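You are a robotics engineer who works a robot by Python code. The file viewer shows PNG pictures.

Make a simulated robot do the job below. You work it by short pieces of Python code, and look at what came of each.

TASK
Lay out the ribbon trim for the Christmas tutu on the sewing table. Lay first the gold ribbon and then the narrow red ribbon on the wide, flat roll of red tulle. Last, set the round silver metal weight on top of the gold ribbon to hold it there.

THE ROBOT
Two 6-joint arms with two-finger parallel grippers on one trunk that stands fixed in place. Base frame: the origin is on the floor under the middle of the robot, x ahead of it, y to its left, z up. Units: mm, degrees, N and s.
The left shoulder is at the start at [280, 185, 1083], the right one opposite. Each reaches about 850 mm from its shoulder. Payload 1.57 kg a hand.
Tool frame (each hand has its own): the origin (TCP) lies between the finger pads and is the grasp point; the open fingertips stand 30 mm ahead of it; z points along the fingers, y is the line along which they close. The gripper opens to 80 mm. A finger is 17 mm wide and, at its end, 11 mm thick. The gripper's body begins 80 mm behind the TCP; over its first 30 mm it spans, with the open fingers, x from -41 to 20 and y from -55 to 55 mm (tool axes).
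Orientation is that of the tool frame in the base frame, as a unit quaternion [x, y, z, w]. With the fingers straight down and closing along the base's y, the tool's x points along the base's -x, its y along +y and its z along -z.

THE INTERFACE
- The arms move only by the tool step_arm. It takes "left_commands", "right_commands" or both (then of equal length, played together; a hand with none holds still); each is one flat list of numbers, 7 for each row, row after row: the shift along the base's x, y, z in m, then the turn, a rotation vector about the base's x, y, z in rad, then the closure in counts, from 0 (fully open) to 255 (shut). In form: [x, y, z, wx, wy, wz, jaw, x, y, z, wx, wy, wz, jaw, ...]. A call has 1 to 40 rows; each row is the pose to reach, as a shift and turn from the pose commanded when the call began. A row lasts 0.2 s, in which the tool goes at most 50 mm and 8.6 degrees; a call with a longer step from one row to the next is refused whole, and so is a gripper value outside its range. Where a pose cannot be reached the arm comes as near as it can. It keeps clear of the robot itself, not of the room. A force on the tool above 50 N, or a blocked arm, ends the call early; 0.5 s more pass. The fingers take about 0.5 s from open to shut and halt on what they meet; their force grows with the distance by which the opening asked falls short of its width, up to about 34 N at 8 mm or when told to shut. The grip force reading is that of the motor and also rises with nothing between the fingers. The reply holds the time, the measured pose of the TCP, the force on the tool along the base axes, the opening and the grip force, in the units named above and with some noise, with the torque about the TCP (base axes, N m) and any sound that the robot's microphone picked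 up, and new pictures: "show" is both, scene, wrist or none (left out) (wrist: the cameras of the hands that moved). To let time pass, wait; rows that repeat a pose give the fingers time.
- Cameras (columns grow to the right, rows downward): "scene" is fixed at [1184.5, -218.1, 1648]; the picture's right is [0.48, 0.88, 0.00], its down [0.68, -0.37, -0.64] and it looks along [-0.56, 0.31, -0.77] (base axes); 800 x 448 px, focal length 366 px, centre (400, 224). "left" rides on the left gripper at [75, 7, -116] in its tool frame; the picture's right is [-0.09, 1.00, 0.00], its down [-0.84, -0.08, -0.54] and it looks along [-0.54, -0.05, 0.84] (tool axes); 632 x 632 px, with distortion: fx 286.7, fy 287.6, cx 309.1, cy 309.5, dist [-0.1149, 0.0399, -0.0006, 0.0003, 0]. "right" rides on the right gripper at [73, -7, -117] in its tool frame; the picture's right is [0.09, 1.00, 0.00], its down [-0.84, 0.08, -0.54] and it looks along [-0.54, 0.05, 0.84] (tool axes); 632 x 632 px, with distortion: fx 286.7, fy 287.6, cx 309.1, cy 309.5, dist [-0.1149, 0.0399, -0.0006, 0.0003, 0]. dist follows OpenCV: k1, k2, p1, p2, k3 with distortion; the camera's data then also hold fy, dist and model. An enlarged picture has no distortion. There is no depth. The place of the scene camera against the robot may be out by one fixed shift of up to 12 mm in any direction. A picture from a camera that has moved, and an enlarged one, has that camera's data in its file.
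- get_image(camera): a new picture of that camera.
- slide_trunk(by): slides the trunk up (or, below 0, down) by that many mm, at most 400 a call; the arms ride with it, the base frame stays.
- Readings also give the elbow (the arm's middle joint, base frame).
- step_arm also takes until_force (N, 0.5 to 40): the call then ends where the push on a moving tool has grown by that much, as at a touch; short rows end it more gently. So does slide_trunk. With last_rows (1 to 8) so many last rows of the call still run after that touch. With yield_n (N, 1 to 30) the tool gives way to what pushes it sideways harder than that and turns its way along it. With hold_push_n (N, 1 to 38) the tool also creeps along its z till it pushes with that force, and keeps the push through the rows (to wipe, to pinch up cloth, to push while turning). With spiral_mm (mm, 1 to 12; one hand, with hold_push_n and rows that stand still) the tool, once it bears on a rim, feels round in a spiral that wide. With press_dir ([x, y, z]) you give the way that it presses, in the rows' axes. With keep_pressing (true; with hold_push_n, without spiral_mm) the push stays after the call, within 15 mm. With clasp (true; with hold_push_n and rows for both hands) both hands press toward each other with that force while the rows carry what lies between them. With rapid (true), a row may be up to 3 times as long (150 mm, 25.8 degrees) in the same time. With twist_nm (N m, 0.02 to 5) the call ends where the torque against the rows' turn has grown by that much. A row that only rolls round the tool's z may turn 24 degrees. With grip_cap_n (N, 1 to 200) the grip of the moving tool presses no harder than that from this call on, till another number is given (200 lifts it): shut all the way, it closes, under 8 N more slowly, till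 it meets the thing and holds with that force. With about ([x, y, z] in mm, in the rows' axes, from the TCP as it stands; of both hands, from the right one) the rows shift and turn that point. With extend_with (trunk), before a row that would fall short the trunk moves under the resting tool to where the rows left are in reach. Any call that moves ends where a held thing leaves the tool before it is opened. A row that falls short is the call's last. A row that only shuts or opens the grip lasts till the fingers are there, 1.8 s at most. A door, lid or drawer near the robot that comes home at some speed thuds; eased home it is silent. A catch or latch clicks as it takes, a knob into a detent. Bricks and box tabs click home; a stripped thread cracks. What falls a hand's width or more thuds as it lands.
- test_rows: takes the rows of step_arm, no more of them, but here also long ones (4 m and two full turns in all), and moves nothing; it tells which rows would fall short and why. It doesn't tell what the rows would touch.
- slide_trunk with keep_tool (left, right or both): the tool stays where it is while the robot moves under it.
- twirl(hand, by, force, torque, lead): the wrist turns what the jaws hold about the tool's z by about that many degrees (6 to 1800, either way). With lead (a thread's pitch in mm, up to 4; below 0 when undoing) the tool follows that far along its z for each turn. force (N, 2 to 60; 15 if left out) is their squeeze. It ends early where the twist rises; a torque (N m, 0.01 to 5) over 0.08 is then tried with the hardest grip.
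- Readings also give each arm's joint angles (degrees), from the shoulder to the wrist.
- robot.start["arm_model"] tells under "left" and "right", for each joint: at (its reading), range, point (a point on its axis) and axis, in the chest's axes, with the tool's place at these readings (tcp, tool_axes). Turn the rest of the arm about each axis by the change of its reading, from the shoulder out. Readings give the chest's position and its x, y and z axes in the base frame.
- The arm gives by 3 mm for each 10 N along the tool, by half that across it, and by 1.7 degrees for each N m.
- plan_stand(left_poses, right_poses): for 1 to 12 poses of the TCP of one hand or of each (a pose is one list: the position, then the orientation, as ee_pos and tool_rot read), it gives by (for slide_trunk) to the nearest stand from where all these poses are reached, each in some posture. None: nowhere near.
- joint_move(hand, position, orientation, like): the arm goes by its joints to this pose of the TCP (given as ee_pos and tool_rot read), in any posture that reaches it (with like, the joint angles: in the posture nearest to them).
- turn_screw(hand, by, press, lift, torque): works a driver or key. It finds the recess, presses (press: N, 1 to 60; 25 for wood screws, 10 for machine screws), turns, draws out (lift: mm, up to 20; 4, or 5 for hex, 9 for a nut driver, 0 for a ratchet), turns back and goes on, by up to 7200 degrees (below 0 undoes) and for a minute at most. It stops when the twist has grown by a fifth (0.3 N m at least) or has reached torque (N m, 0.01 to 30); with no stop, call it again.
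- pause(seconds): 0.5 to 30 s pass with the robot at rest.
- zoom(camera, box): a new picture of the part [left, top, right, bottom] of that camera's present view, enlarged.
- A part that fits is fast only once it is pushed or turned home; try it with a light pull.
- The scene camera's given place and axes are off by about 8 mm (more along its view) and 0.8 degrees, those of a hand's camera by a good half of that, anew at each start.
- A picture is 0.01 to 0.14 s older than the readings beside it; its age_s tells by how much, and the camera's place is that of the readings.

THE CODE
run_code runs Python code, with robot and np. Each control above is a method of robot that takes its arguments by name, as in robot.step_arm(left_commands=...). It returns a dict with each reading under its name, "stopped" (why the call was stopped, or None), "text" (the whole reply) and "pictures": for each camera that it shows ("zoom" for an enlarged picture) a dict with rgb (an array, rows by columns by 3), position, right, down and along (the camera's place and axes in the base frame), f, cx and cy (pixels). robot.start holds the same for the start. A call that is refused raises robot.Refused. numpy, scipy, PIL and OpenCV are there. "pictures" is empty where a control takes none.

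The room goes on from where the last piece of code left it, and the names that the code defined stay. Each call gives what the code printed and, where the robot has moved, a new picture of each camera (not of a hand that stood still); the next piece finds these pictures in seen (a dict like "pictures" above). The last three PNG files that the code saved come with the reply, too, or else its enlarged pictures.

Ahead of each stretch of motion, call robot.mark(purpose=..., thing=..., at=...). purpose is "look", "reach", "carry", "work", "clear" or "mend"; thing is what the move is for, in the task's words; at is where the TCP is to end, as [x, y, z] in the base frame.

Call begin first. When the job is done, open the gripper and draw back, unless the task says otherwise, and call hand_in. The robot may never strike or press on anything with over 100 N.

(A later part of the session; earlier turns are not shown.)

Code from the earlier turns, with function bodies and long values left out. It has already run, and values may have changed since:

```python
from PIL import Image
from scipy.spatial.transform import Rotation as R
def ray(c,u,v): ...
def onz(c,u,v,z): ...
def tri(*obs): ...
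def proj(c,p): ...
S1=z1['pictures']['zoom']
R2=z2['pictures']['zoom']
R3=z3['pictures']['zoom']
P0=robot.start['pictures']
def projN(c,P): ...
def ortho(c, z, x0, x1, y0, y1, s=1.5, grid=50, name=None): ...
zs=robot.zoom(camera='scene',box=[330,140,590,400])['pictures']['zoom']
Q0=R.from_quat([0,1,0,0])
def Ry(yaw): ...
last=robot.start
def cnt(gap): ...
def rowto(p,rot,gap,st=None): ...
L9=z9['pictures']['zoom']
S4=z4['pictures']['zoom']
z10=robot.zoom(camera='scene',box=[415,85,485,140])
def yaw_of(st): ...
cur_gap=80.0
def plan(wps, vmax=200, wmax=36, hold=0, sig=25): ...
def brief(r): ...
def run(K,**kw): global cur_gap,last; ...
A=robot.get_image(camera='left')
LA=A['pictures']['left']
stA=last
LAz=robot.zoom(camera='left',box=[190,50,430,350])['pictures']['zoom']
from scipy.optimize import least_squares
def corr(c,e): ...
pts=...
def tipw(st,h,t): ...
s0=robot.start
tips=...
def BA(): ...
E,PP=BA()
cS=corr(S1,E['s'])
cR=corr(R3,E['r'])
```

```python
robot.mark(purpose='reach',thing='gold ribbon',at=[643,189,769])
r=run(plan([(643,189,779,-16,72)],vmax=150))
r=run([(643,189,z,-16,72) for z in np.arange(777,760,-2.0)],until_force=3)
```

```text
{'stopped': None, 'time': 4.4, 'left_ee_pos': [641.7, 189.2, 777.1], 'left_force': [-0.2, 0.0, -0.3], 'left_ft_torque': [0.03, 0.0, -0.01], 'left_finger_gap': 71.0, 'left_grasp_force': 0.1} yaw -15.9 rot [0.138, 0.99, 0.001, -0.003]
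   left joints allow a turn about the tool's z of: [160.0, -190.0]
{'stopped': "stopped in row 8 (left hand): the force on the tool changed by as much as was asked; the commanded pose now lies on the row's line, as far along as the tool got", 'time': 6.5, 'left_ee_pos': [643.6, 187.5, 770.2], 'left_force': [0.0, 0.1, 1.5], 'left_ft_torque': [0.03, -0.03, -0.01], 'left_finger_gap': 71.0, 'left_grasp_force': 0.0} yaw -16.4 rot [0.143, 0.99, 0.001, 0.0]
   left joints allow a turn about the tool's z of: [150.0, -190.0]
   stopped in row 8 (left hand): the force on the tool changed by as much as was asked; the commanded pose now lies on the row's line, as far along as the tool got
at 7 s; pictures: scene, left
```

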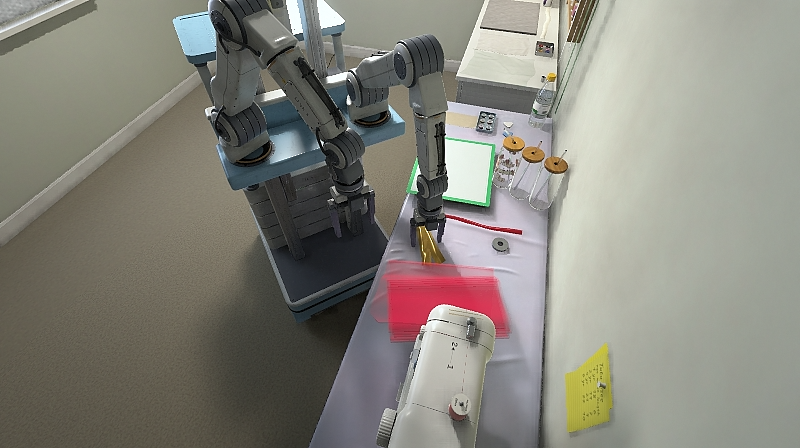

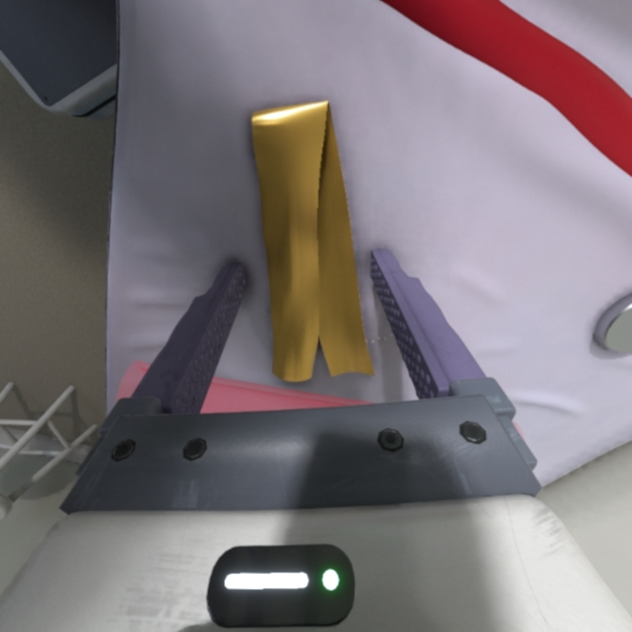

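```python
def rel(rows,**kw):
    # rows: (dx,dy,dz,gap) in mm from the commanded pose
    global last,cur_gap
    f=[]
    for dx,dy,dz,g in rows: f+=[dx/1000,dy/1000,dz/1000,0,0,0,cnt(g)]
    r=robot.step_arm(left_commands=[float(x) for x in f],**kw);last=r;cur_gap=rows[-1][3];brief(r);return r
LB=seen['left']
r=rel([(0,0,0.7,0)]*6,grip_cap_n=8)
z=robot.zoom(camera='left',box=[200,170,420,390])
```

```text
{'stopped': None, 'time': 12.1, 'left_ee_pos': [642.8, 189.0, 770.9], 'left_force': [0.7, 0.3, 0.7], 'left_ft_torque': [0.01, 0.01, 0.02], 'left_finger_gap': 6.2, 'left_grasp_force': 24.4} yaw -16.4 rot [0.143, 0.99, 0.001, -0.001]
   left joints allow a turn about the tool's z of: [150.0, -190.0]
at 12 s; pictures: scene, left, 026_zoom.png
```

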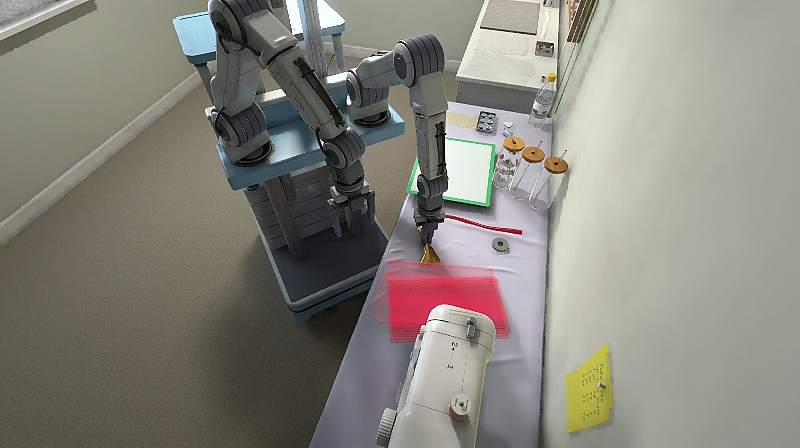

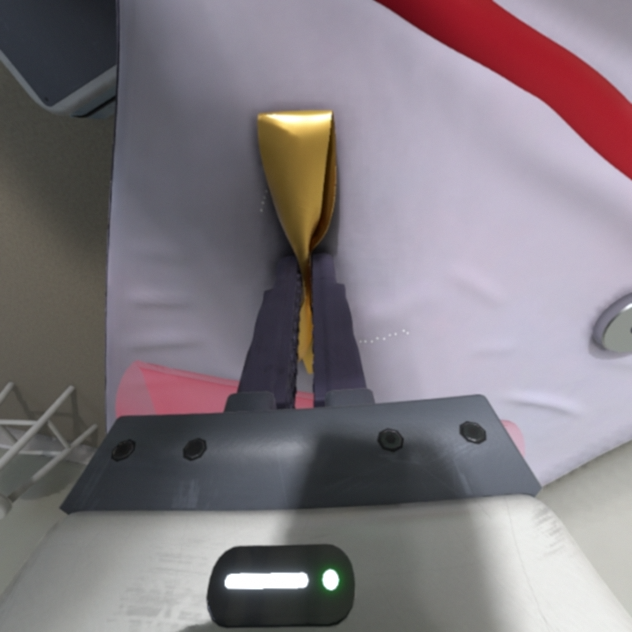

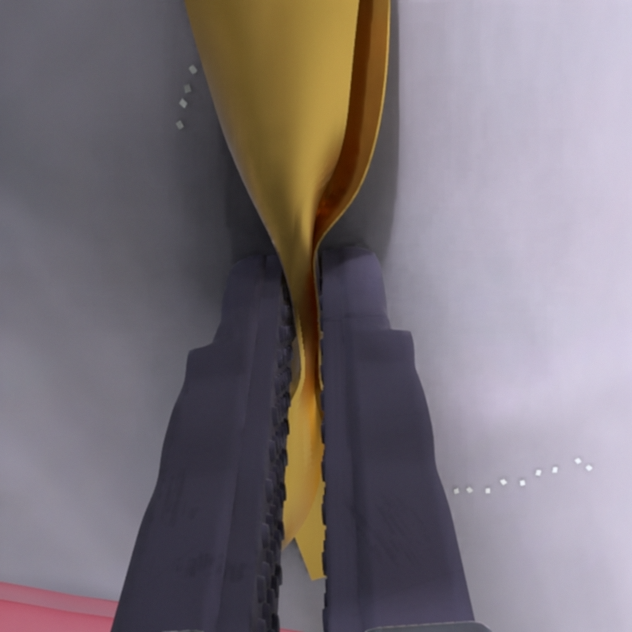

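```python
robot.mark(purpose='carry',thing='gold ribbon',at=[880,115,810])
r=run(plan([(644,189,820,-16,0),(665,183,875,0,0)],vmax=150))
z=robot.zoom(camera='scene',box=[395,190,485,270])
z_=robot.zoom(camera='right',box=[430,130,632,400])
```

```text
{'stopped': None, 'time': 14.0, 'left_ee_pos': [662.8, 181.7, 876.5], 'left_force': [0.0, 0.3, 0.0], 'left_ft_torque': [0.02, 0.05, 0.0], 'left_finger_gap': 1.9, 'left_grasp_force': 7.0} yaw 0.1 rot [-0.001, 1.0, 0.0, 0.003]
   left joints allow a turn about the tool's z of: [170.0, -170.0]
at 14 s; pictures: scene, left, 029_zoom.png, 030_zoom.png
```

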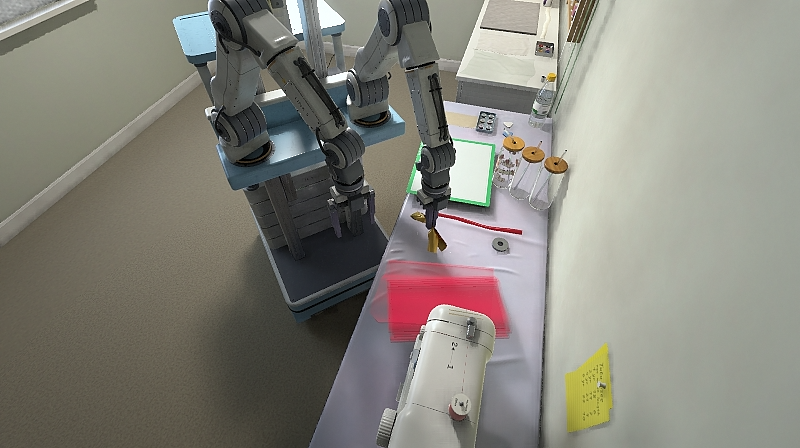

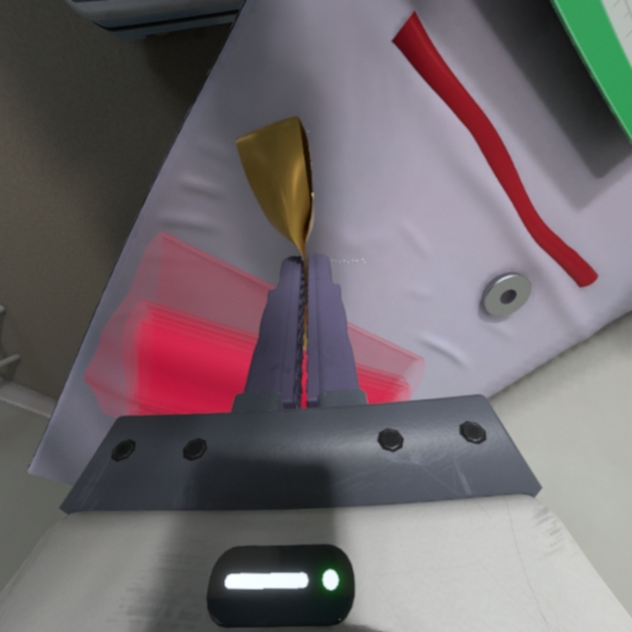

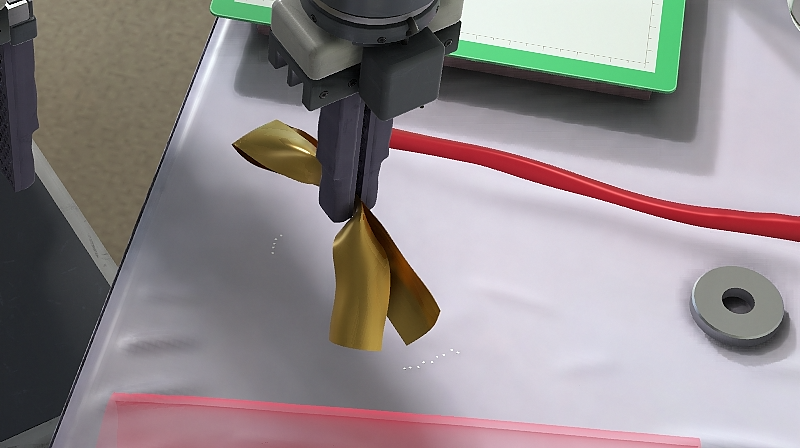

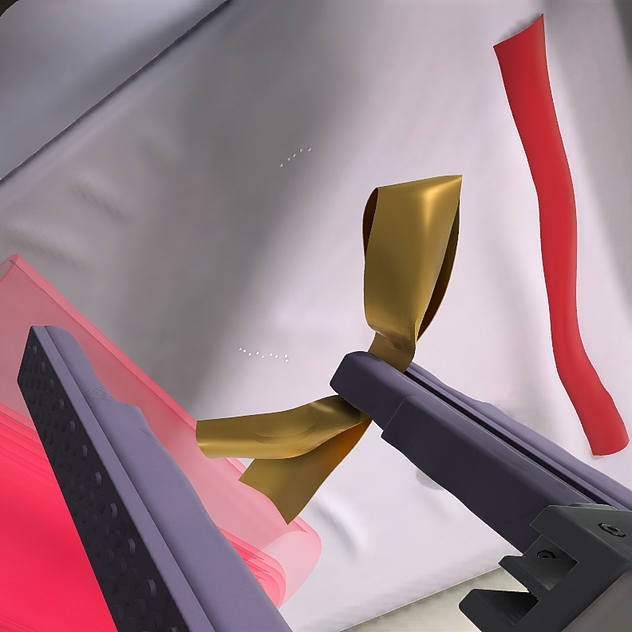

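```python
cs=corr(z['pictures']['zoom'],E['s']);cr=corr(z_['pictures']['zoom'],E['r'])
print(tri((cs,232,146),(cr,375,187)),tri((cs,277,120),(cr,461,175)))
print(tri((cs,330,344),(cr,197,421)),tri((cs,381,350),(cr,208,457)),tri((cs,408,345),(cr,239,479)),tri((cs,440,310),(cr,288,524)))
LC=seen['left']
LCt=robot.zoom(camera='left',box=[70,215,290,435])['pictures']['zoom']
LCu=robot.zoom(camera='left',box=[340,310,450,420])['pictures']['zoom']
St=robot.zoom(camera='scene',box=[368,258,518,346])['pictures']['zoom']
```

```text
(array([594.1, 155.3, 837. ]), [0.4, 0.4]) (array([587.6, 186.6, 834.4]), [0.4, 0.4])
(array([713.4, 144.6, 814. ]), [0.8, 0.8]) (array([732.3, 159.7, 818.1]), [2.4, 2.4]) (array([739. , 172.3, 825.6]), [0.1, 0.1]) (array([743.8, 184.5, 852.7]), [0.2, 0.2])
at 14 s; pictures: 032_zoom.png, 033_zoom.png, 034_zoom.png
```

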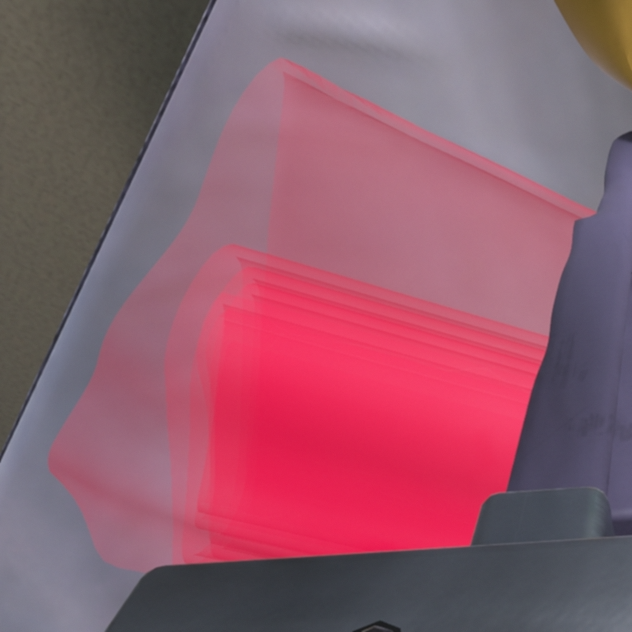

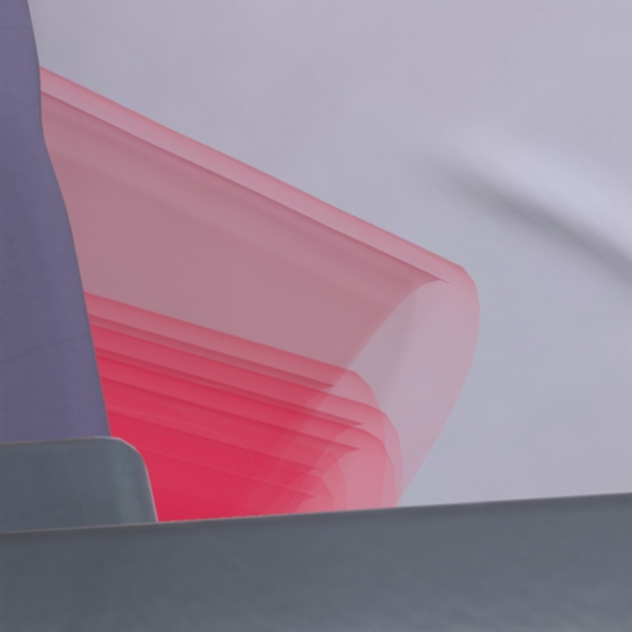

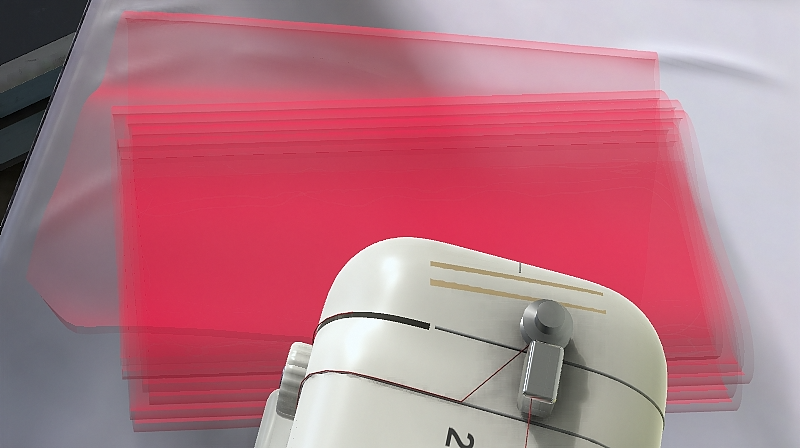

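```python
ct=corr(St,E['s']);cl=corr(LCt,E['l']);cu=corr(LCu,E['l'])
print(tri((ct,113,113),(cl,236,259),(cR,207,190)))
print(tri((ct,658,99),(cu,335,388)))
for zz in (760,772):
    Cn=np.array([onz(ct,*p,zz) for p in [(113,110),(675,95),(745,408),(133,431)]]);print(Cn.round(0),Cn.mean(0))
    Cn=np.array([onz(ct,*p,zz) for p in [(130,158),(680,146),(722,345),(140,370)]]);print('inner',Cn.round(0),Cn.mean(0))
    d=(Cn[1]-Cn[0]+Cn[2]-Cn[3])/2;print(np.degrees(np.arctan2(d[1],d[0])),np.linalg.norm(d),np.linalg.norm(Cn[3]-Cn[0]))
for zz in (1000,1040):
    print([onz(ct,*p,zz).round(0) for p in [(330,285),(385,238),(520,258),(630,292)]])
```

```text
(array([718.9,  14.2, 765.7]), [3.2, 4.5, 2.2])
(array([850.6, 276.7, 765.8]), [4.0, 4.0])
[[ 711.   16.  760.]
 [ 851.  294.  760.]
 [1010.  212.  760.]
 [ 876.  -59.  760.]] [861.67915579 115.91936819 760.        ]
inner [[742.  10. 760.]
 [877. 277. 760.]
 [978. 223. 760.]
 [850. -41. 760.]] [861.82922405 117.2109241  760.        ]
63.532031062817374 296.549877752307 119.7199723463148
[[ 717.   13.  772.]
 [ 855.  288.  772.]
 [1012.  206.  772.]
 [ 880.  -61.  772.]] [866.11627963 111.45415846 772.        ]
inner [[748.   7. 772.]
 [882. 270. 772.]
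 [981. 217. 772.]
 [854. -43. 772.]] [866.26432132 112.72827281 772.        ]
63.53203106281736 292.5451775314332 118.10323723473006
[array([ 946.,  -10., 1000.]), array([ 940.,   19., 1000.]), array([ 971.,   60., 1000.]), array([1003.,   88., 1000.])]
[array([ 961.,  -22., 1040.]), array([ 955.,    5., 1040.]), array([ 985.,   43., 1040.]), array([1014.,   69., 1040.])]
at 14 s; pictures: none, as the robot has not moved
```

```python
C=np.array([865,113.]);av=np.array([.446,.895]);nv=np.array([.895,-.446])
def T(a,n): return C+a*av+n*nv
robot.mark(purpose='carry',thing='gold ribbon',at=[880,112,805])
r=run(plan([(*T(20,-10),876,60,0),(*T(16,14),850,63.5,0)]))
z=robot.zoom(camera='scene',box=[390,240,530,345])
z_=robot.zoom(camera='right',box=[300,260,520,480])
```

```text
{'stopped': None, 'time': 17.2, 'left_ee_pos': [886.0, 121.9, 847.9], 'left_force': [0.2, 0.2, -0.4], 'left_ft_torque': [0.01, 0.01, -0.03], 'left_finger_gap': 1.9, 'left_grasp_force': 8.0} yaw 63.3 rot [-0.525, 0.851, -0.004, -0.001]
   left joints allow a turn about the tool's z of: [240.0, -100.0]
at 17 s; pictures: scene, left, 036_zoom.png, 037_zoom.png
```

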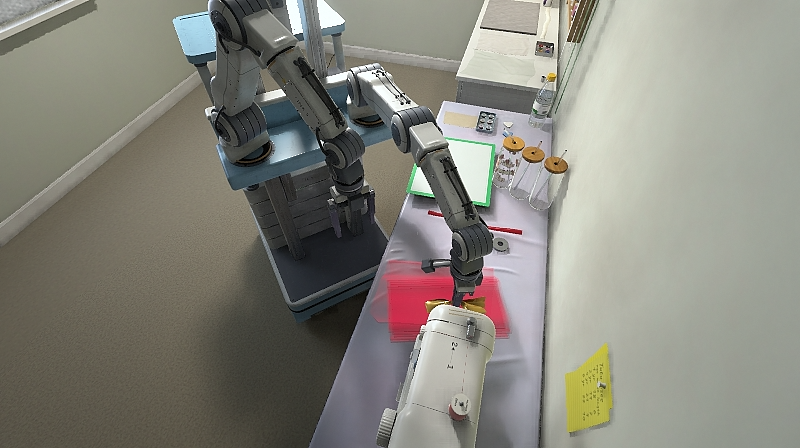

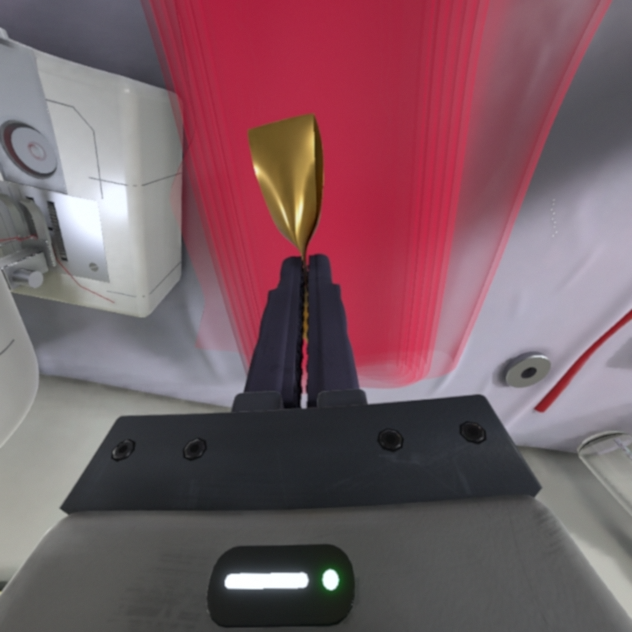

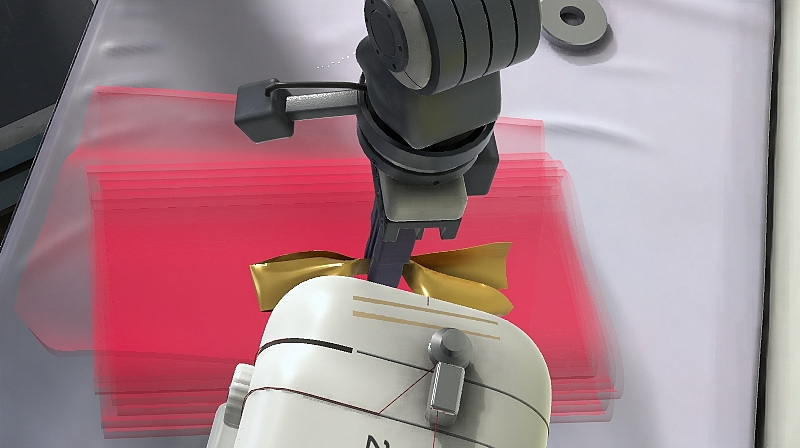

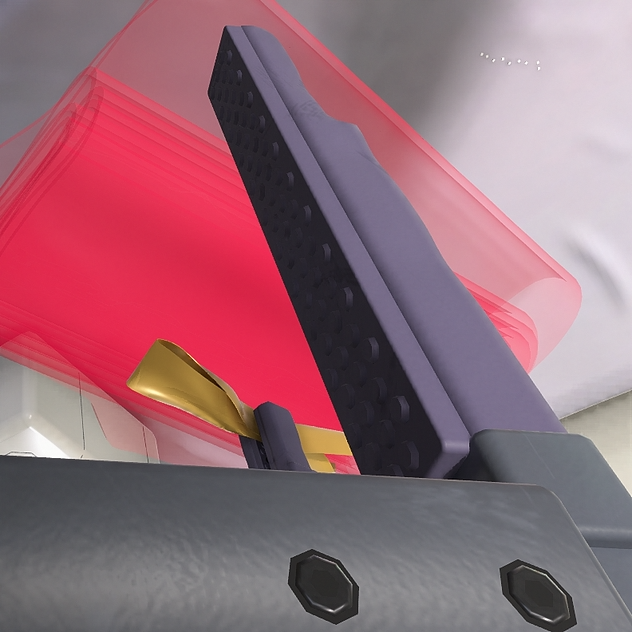

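```python
LD=seen['left']
K=[]
for zz in list(np.arange(843,815,-5.0))+list(np.arange(815,784,-2.5)):
    f=np.clip((848-zz)/36,0,1)
    K.append((*T(16-10*f,14),zz,63.5,0))
r=run(K,until_force=2)
z=robot.zoom(camera='scene',box=[390,240,530,345])
z_=robot.zoom(camera='right',box=[300,260,520,480])
```

```text
{'stopped': "stopped in row 18 (left hand): the force on the tool changed by as much as was asked; the commanded pose now lies on the row's line, as far along as the tool got", 'time': 21.3, 'left_ee_pos': [880.4, 112.9, 795.7], 'left_force': [0.8, -0.5, 1.5], 'left_ft_torque': [-0.01, 0.0, -0.03], 'left_finger_gap': 1.9, 'left_grasp_force': 7.9} yaw 63.4 rot [-0.526, 0.851, 0.003, 0.0]
   left joints allow a turn about the tool's z of: [240.0, -100.0]
   stopped in row 18 (left hand): the force on the tool changed by as much as was asked; the commanded pose now lies on the row's line, as far along as the tool got
at 21 s; pictures: scene, left, 040_zoom.png, 041_zoom.png
```

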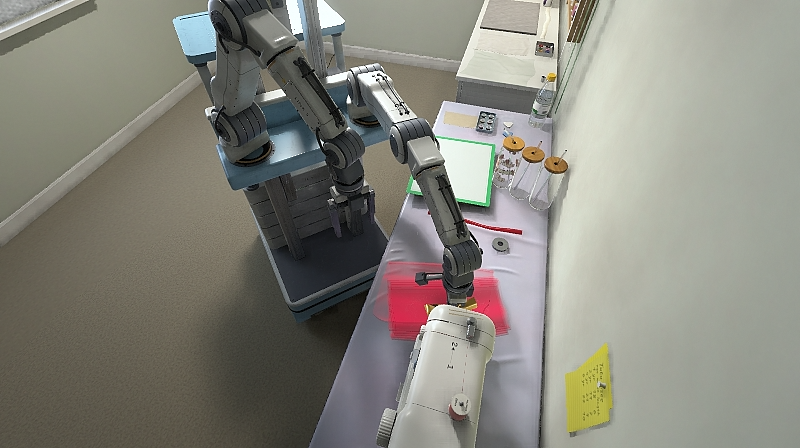

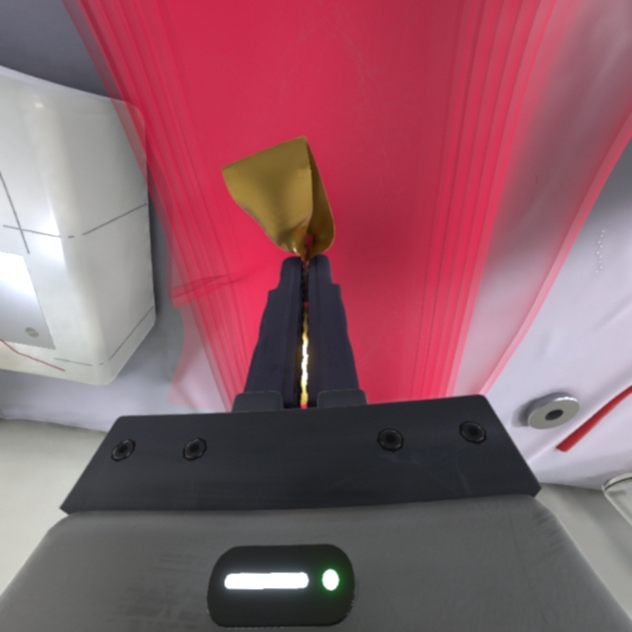

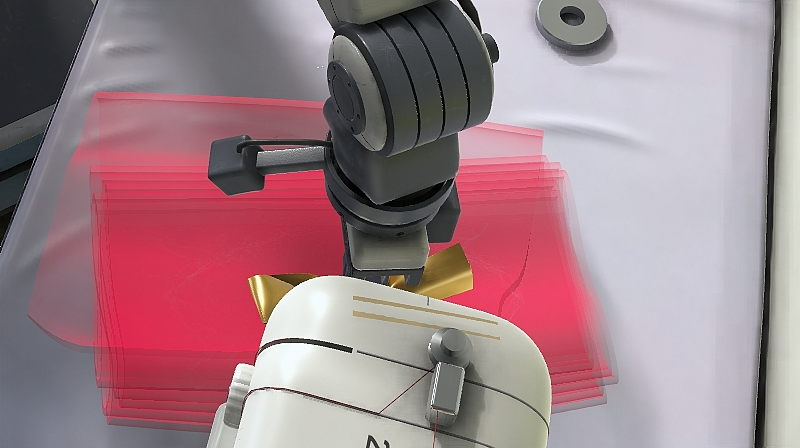

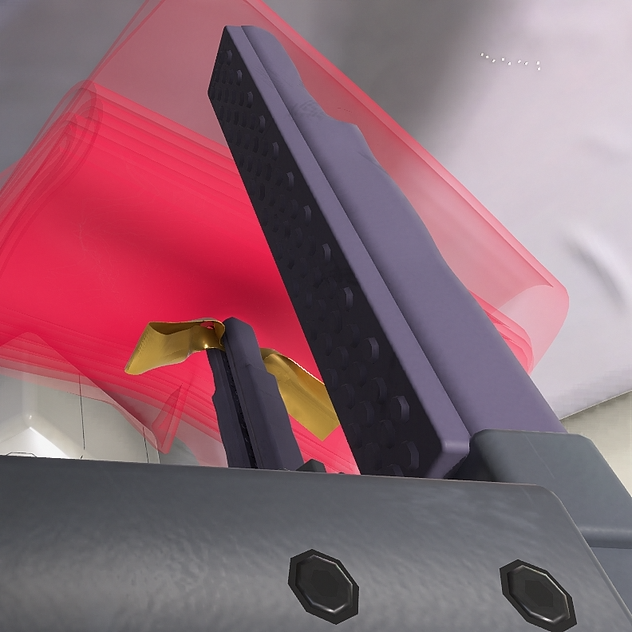

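```python
robot.mark(purpose='clear',thing='gold ribbon',at=[870,125,870])
r=rel([(0,0,6,0),(0,0,12,0),(0,0,14,15),(0,0,15,30),(0,0,16,45),(0,0,17,60),(0,0,20,66),(0,0,30,66),(0,0,45,66),(-3,4,62,66),(-10,12,75,66)])
z=robot.zoom(camera='scene',box=[390,240,530,345])
z_=robot.zoom(camera='right',box=[300,260,520,480])
```

```text
{'stopped': None, 'time': 24.1, 'left_ee_pos': [870.5, 123.2, 869.9], 'left_force': [0.1, 0.2, -0.4], 'left_ft_torque': [0.01, -0.01, 0.01], 'left_finger_gap': 65.8, 'left_grasp_force': 0.0} yaw 63.8 rot [-0.528, 0.849, 0.001, 0.001]
   left joints allow a turn about the tool's z of: [240.0, -100.0]
at 24 s; pictures: scene, left, 044_zoom.png, 045_zoom.png
```

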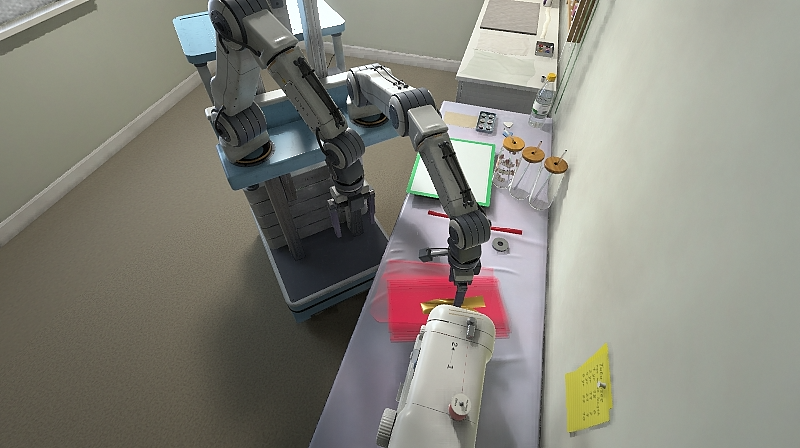

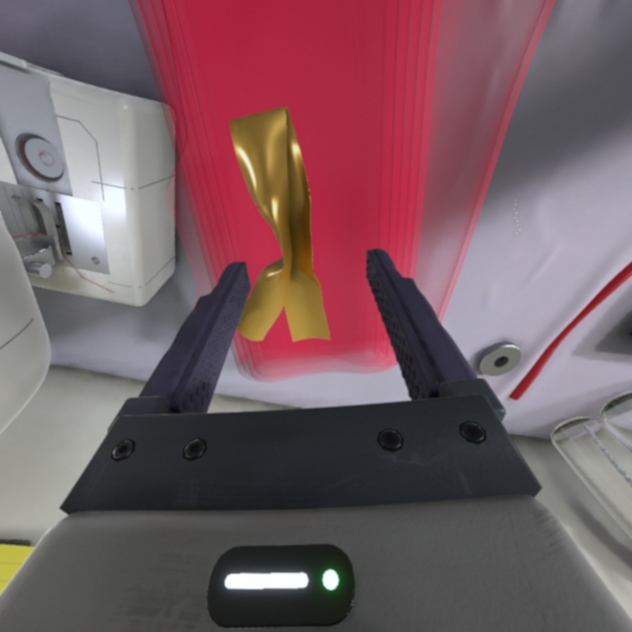

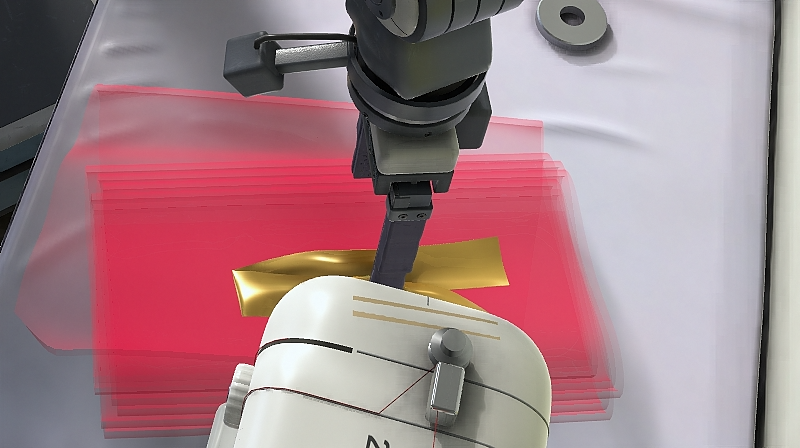

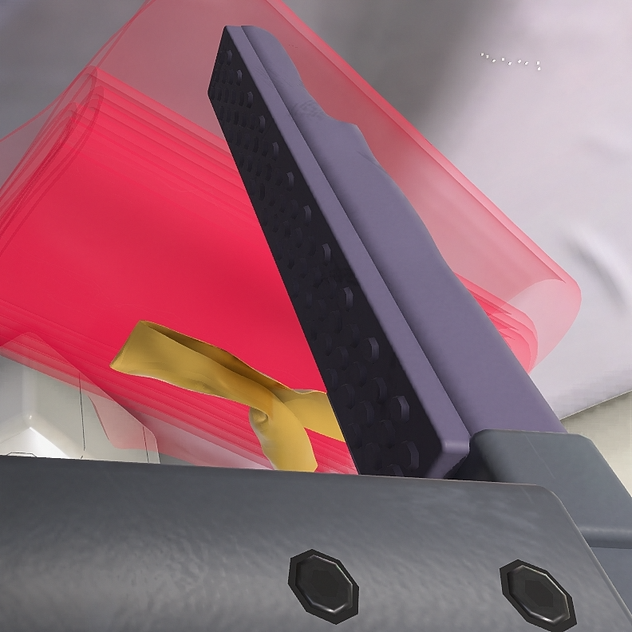

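```python
LE=seen['left'];SE=z['pictures']['zoom'];RE=z_['pictures']['zoom']
cs=corr(SE,E['s']);cr=corr(RE,E['r']);cl=corr(LE,E['l'])
def an(p): d=np.array(p[:2])-C; return np.round([d@av,d@nv,p[2]],1)
for o in [((cs,232,270),(cr,140,320),(cl,287,107)),((cs,243,317),(cr,110,366),(cl,229,121)),((cs,499,237),(cl,330,339)),((cs,509,285),(cl,293,342))]:
    t=tri(*o);print(t,an(t[0]))
LEz=robot.zoom(camera='left',box=[160,90,420,350])['pictures']['zoom']
Image.fromarray(LEz['rgb']).save('a.png')
ortho(corr(LC,E['l']),741,500,820,220,510,2.8,grid=20,name='b.png')
ortho(cl,778,680,1040,-80,320,2.2,grid=50,name='c.png');
```

```text
(array([836.6,  49.2, 802.7]), [0.3, 0.4, 0.7]) [-69.8   3.  802.7]
(array([867.2,  38.1, 806.8]), [0.2, 0.3, 0.4]) [-66.1  35.4 806.8]
(array([895.6, 201.8, 804.4]), [0.1, 0.1]) [ 93.1 -12.2 804.4]
(array([923.7, 188.5, 803.6]), [0.3, 0.3]) [ 93.8  18.9 803.6]
at 24 s; pictures: a.png, b.png, c.png
```

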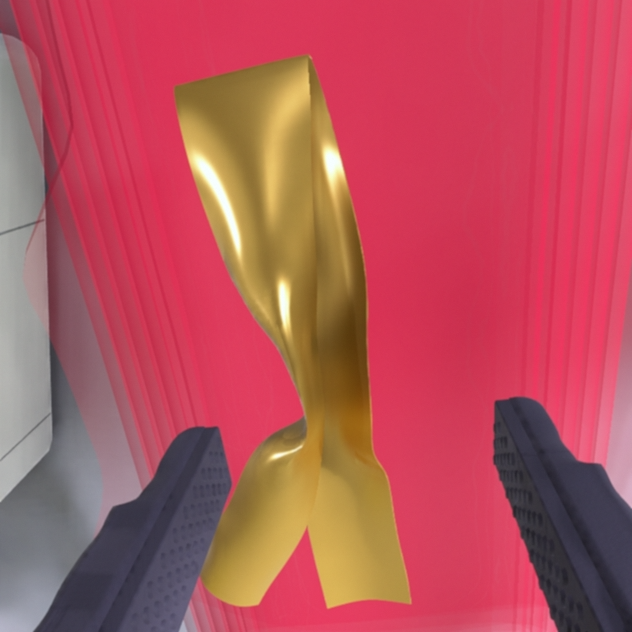

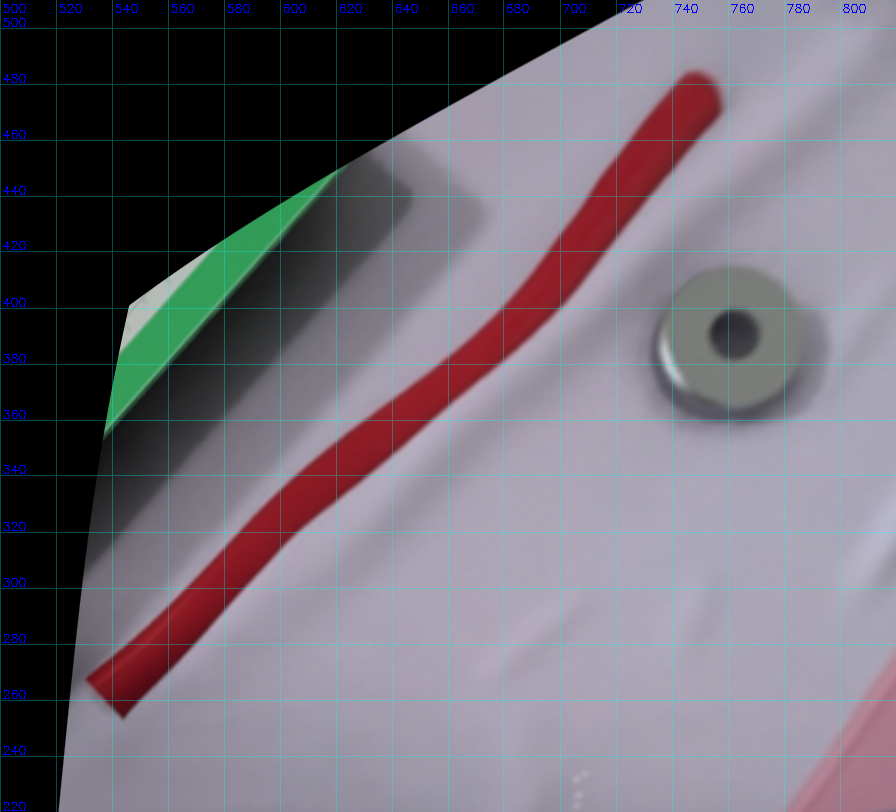

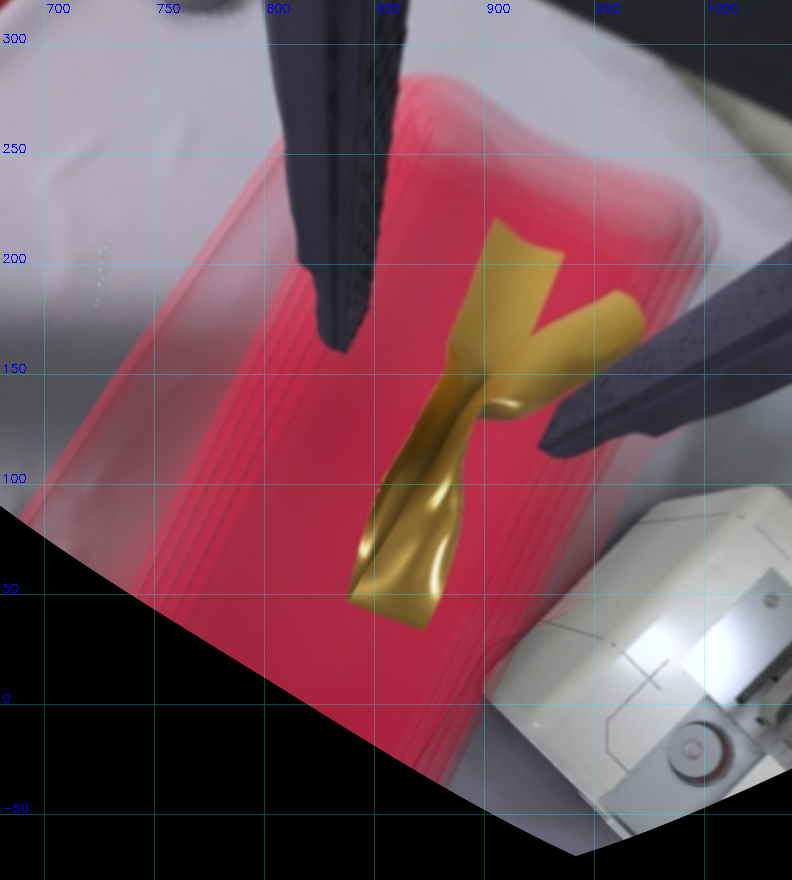

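```python
robot.mark(purpose='reach',thing='narrow red ribbon',at=[719,436,771])
r=run(plan([(755,365,868,54,40),(719,436,815,52,36)]),grip_cap_n=8)
LF=robot.get_image(camera='left')['pictures']['left']
ortho(corr(LF,E['l']),742,620,820,340,510,4,grid=20,name='a.png')
zs2=robot.zoom(camera='scene',box=[368,258,518,346])['pictures']['zoom']
ortho(corr(zs2,E['s']),795,680,1040,-80,320,2.2,grid=50,name='b.png')
RF=robot.zoom(camera='right',box=[255,215,520,480])['pictures']['zoom']
ortho(corr(RF,E['r']),795,680,1040,-80,320,2.2,grid=50,name='c.png');
```

```text
{'stopped': None, 'time': 27.1, 'left_ee_pos': [719.6, 437.1, 816.3], 'left_force': [-0.6, 0.7, 0.0], 'left_ft_torque': [0.0, -0.03, 0.03], 'left_finger_gap': 35.8, 'left_grasp_force': 0.0} yaw 52.1 rot [-0.439, 0.898, 0.002, 0.002]
   left joints allow a turn about the tool's z of: [190.0, -150.0]
at 27 s; pictures: scene, left, a.png, b.png, c.png
```

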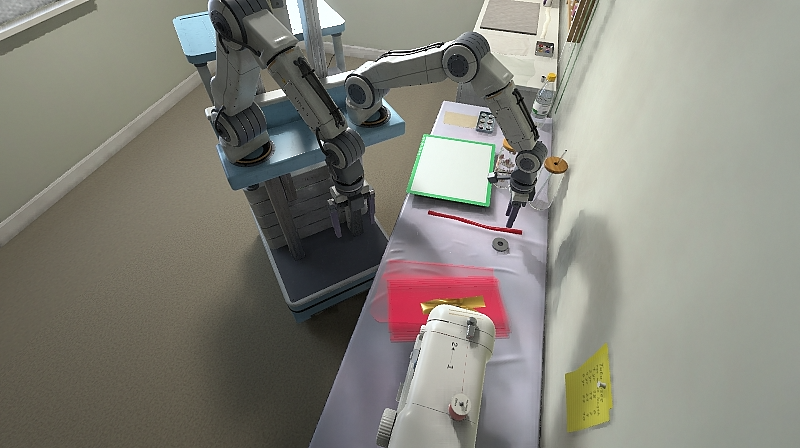

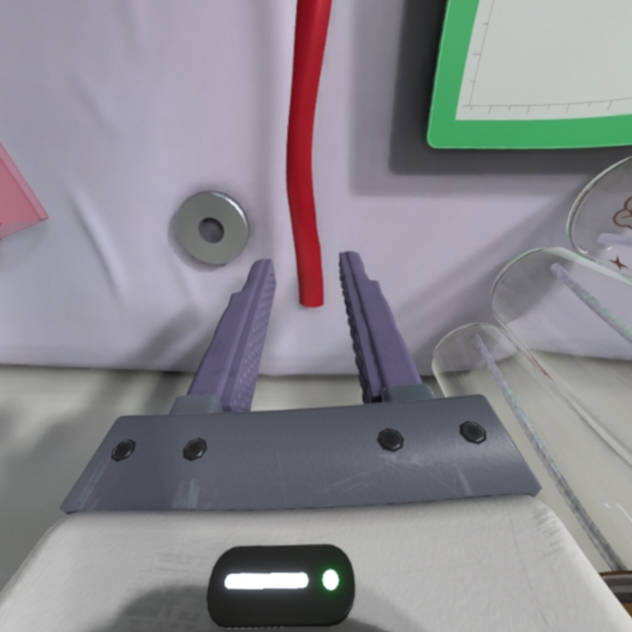

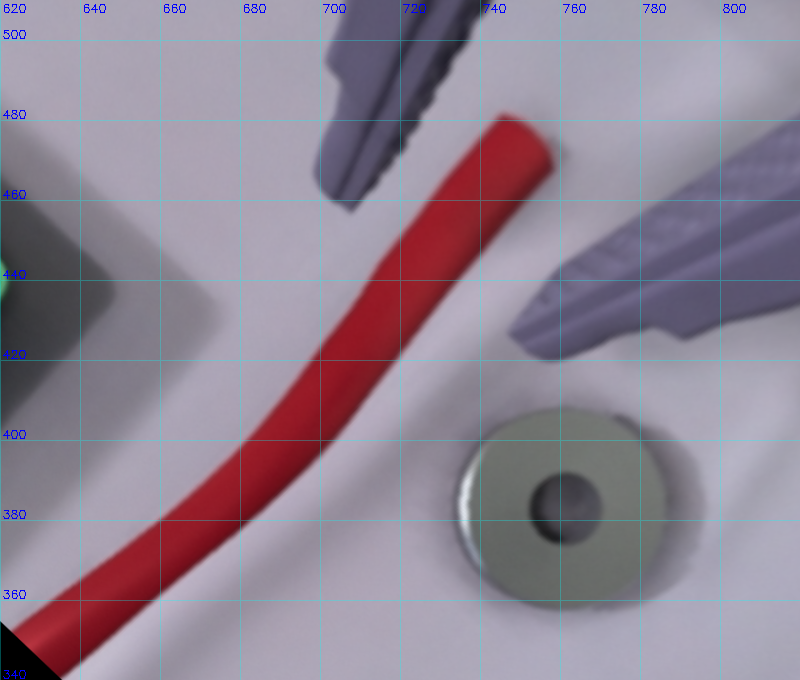

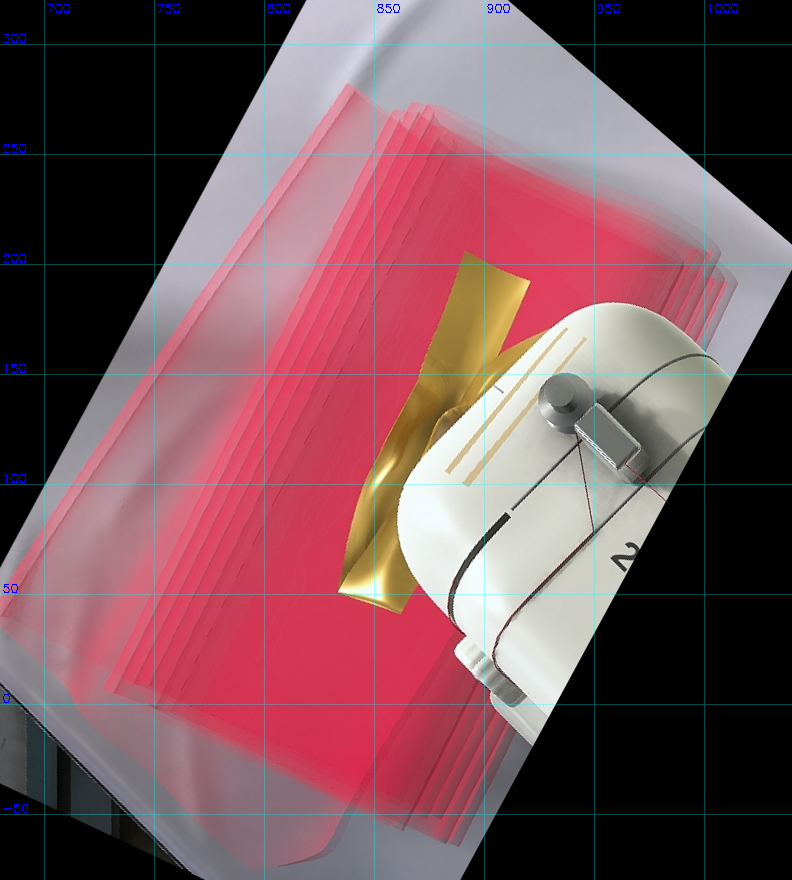

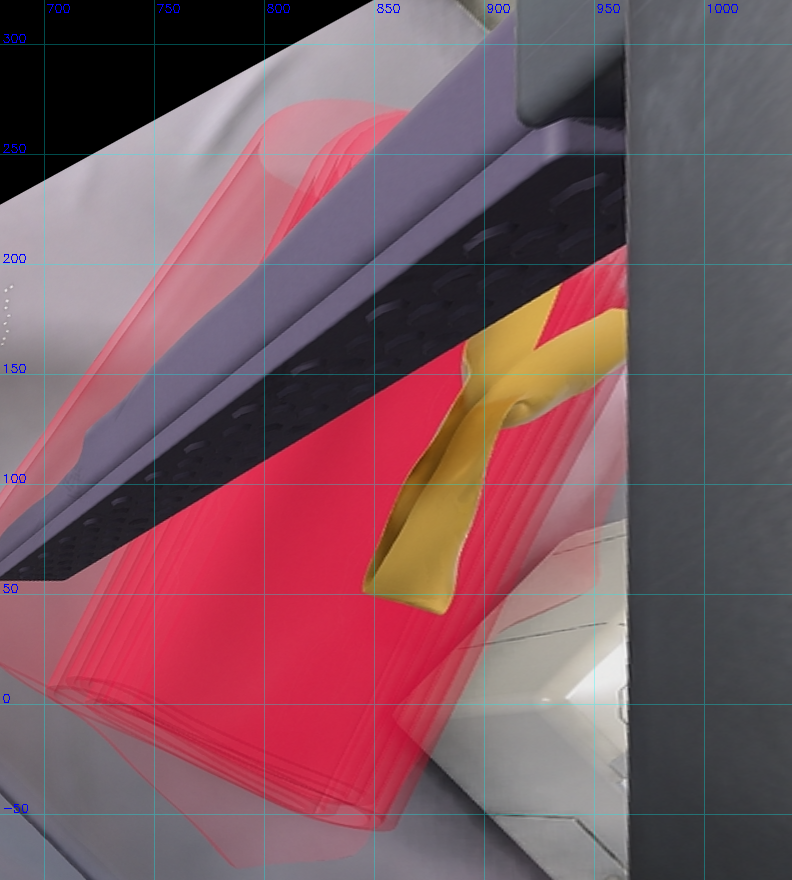

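```python
LFw=robot.zoom(camera='left',box=[160,175,266,281])['pictures']['zoom']
r=run(plan([(721,436,778,52,36)],vmax=150))
r=run([(721,436,z,52,36) for z in np.arange(775,760,-2.0)],until_force=3)
if r['stopped'] and r['left_ee_pos'][2]<772.5:
    r=rel([(0,0,0.6,0)]*4,grip_cap_n=8)
z=robot.zoom(camera='left',box=[200,170,420,390])
```

```text
{'stopped': None, 'time': 28.5, 'left_ee_pos': [720.0, 433.9, 778.0], 'left_force': [-0.2, -0.2, -0.5], 'left_ft_torque': [-0.02, 0.01, -0.02], 'left_finger_gap': 35.8, 'left_grasp_force': 0.1} yaw 52.2 rot [-0.44, 0.898, 0.0, -0.002]
   left joints allow a turn about the tool's z of: [190.0, -150.0]
{'stopped': "stopped in row 6 (left hand): the force on the tool changed by as much as was asked; the commanded pose now lies on the row's line, as far along as the tool got", 'time': 30.1, 'left_ee_pos': [721.9, 437.7, 770.3], 'left_force': [-0.3, 1.4, 2.0], 'left_ft_torque': [-0.02, -0.01, -0.01], 'left_finger_gap': 35.5, 'left_grasp_force': 0.2} yaw 51.6 rot [-0.435, 0.9, 0.0, -0.002]
   left joints allow a turn about the tool's z of: [190.0, -150.0]
   stopped in row 6 (left hand): the force on the tool changed by as much as was asked; the commanded pose now lies on the row's line, as far along as the tool got
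{'stopped': None, 'time': 33.1, 'left_ee_pos': [721.7, 437.4, 771.2], 'left_force': [0.3, 0.3, 1.0], 'left_ft_torque': [0.0, -0.02, 0.01], 'left_finger_gap': 2.0, 'left_grasp_force': 8.9} yaw 51.6 rot [-0.435, 0.9, 0.0, -0.002]
   left joints allow a turn about the tool's z of: [190.0, -150.0]
at 33 s; pictures: scene, left, 053_zoom.png, 057_zoom.png
```

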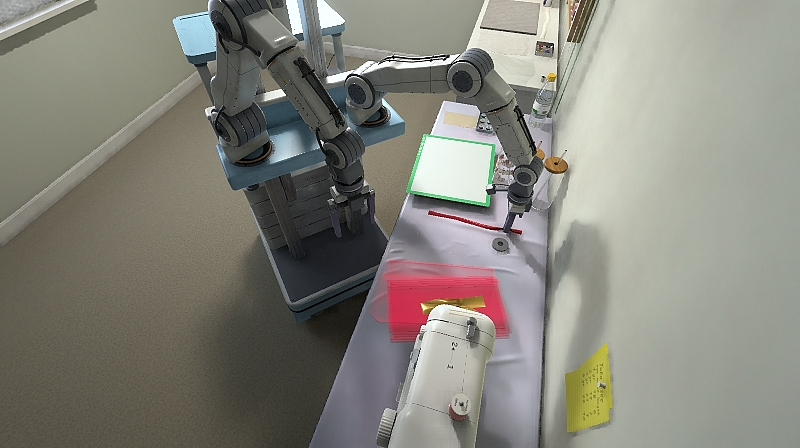

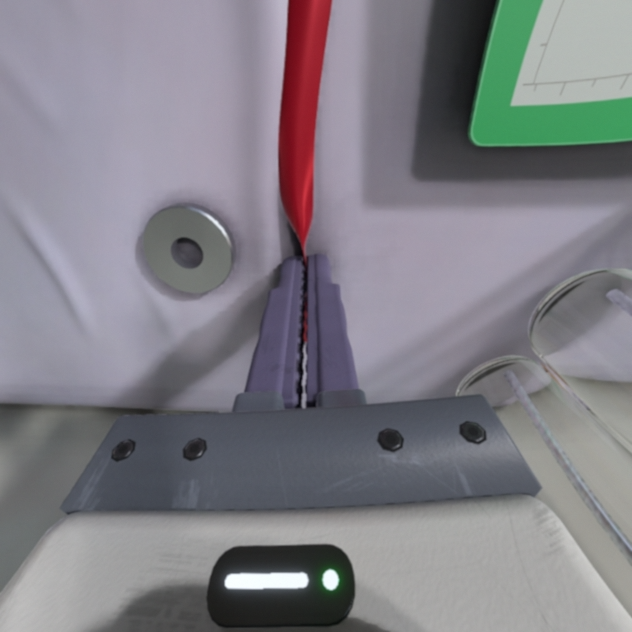

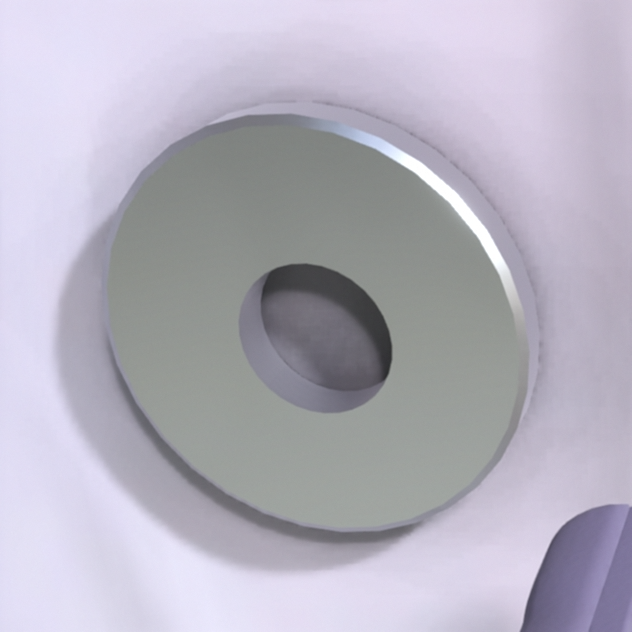

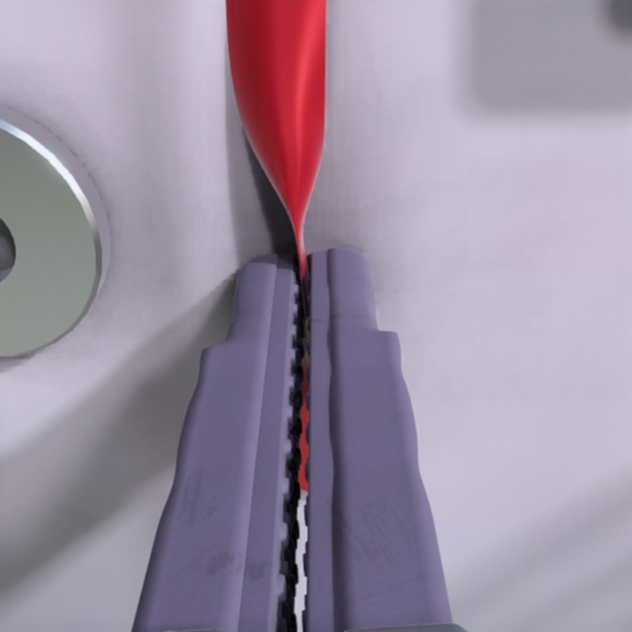

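```python
LGw=robot.zoom(camera='left',box=[130,195,240,305])['pictures']['zoom']
robot.mark(purpose='carry',thing='narrow red ribbon',at=[875,220,833])
r=run(plan([(718,432,820,52,0),(700,390,940,56,0),(700,330,1030,60,0)],vmax=140,sig=30))
z=robot.zoom(camera='scene',box=[420,130,570,260])
z_=robot.zoom(camera='right',box=[400,120,632,440])
```

```text
{'stopped': None, 'time': 36.2, 'left_ee_pos': [700.1, 330.6, 1029.5], 'left_force': [0.1, 0.2, 0.4], 'left_ft_torque': [-0.01, 0.0, -0.02], 'left_finger_gap': 2.0, 'left_grasp_force': 8.8} yaw 60.2 rot [-0.501, 0.865, -0.001, 0.001]
   left joints allow a turn about the tool's z of: [210.0, -130.0]
at 38 s; pictures: scene, left, 059_zoom.png, 061_zoom.png, 062_zoom.png
```

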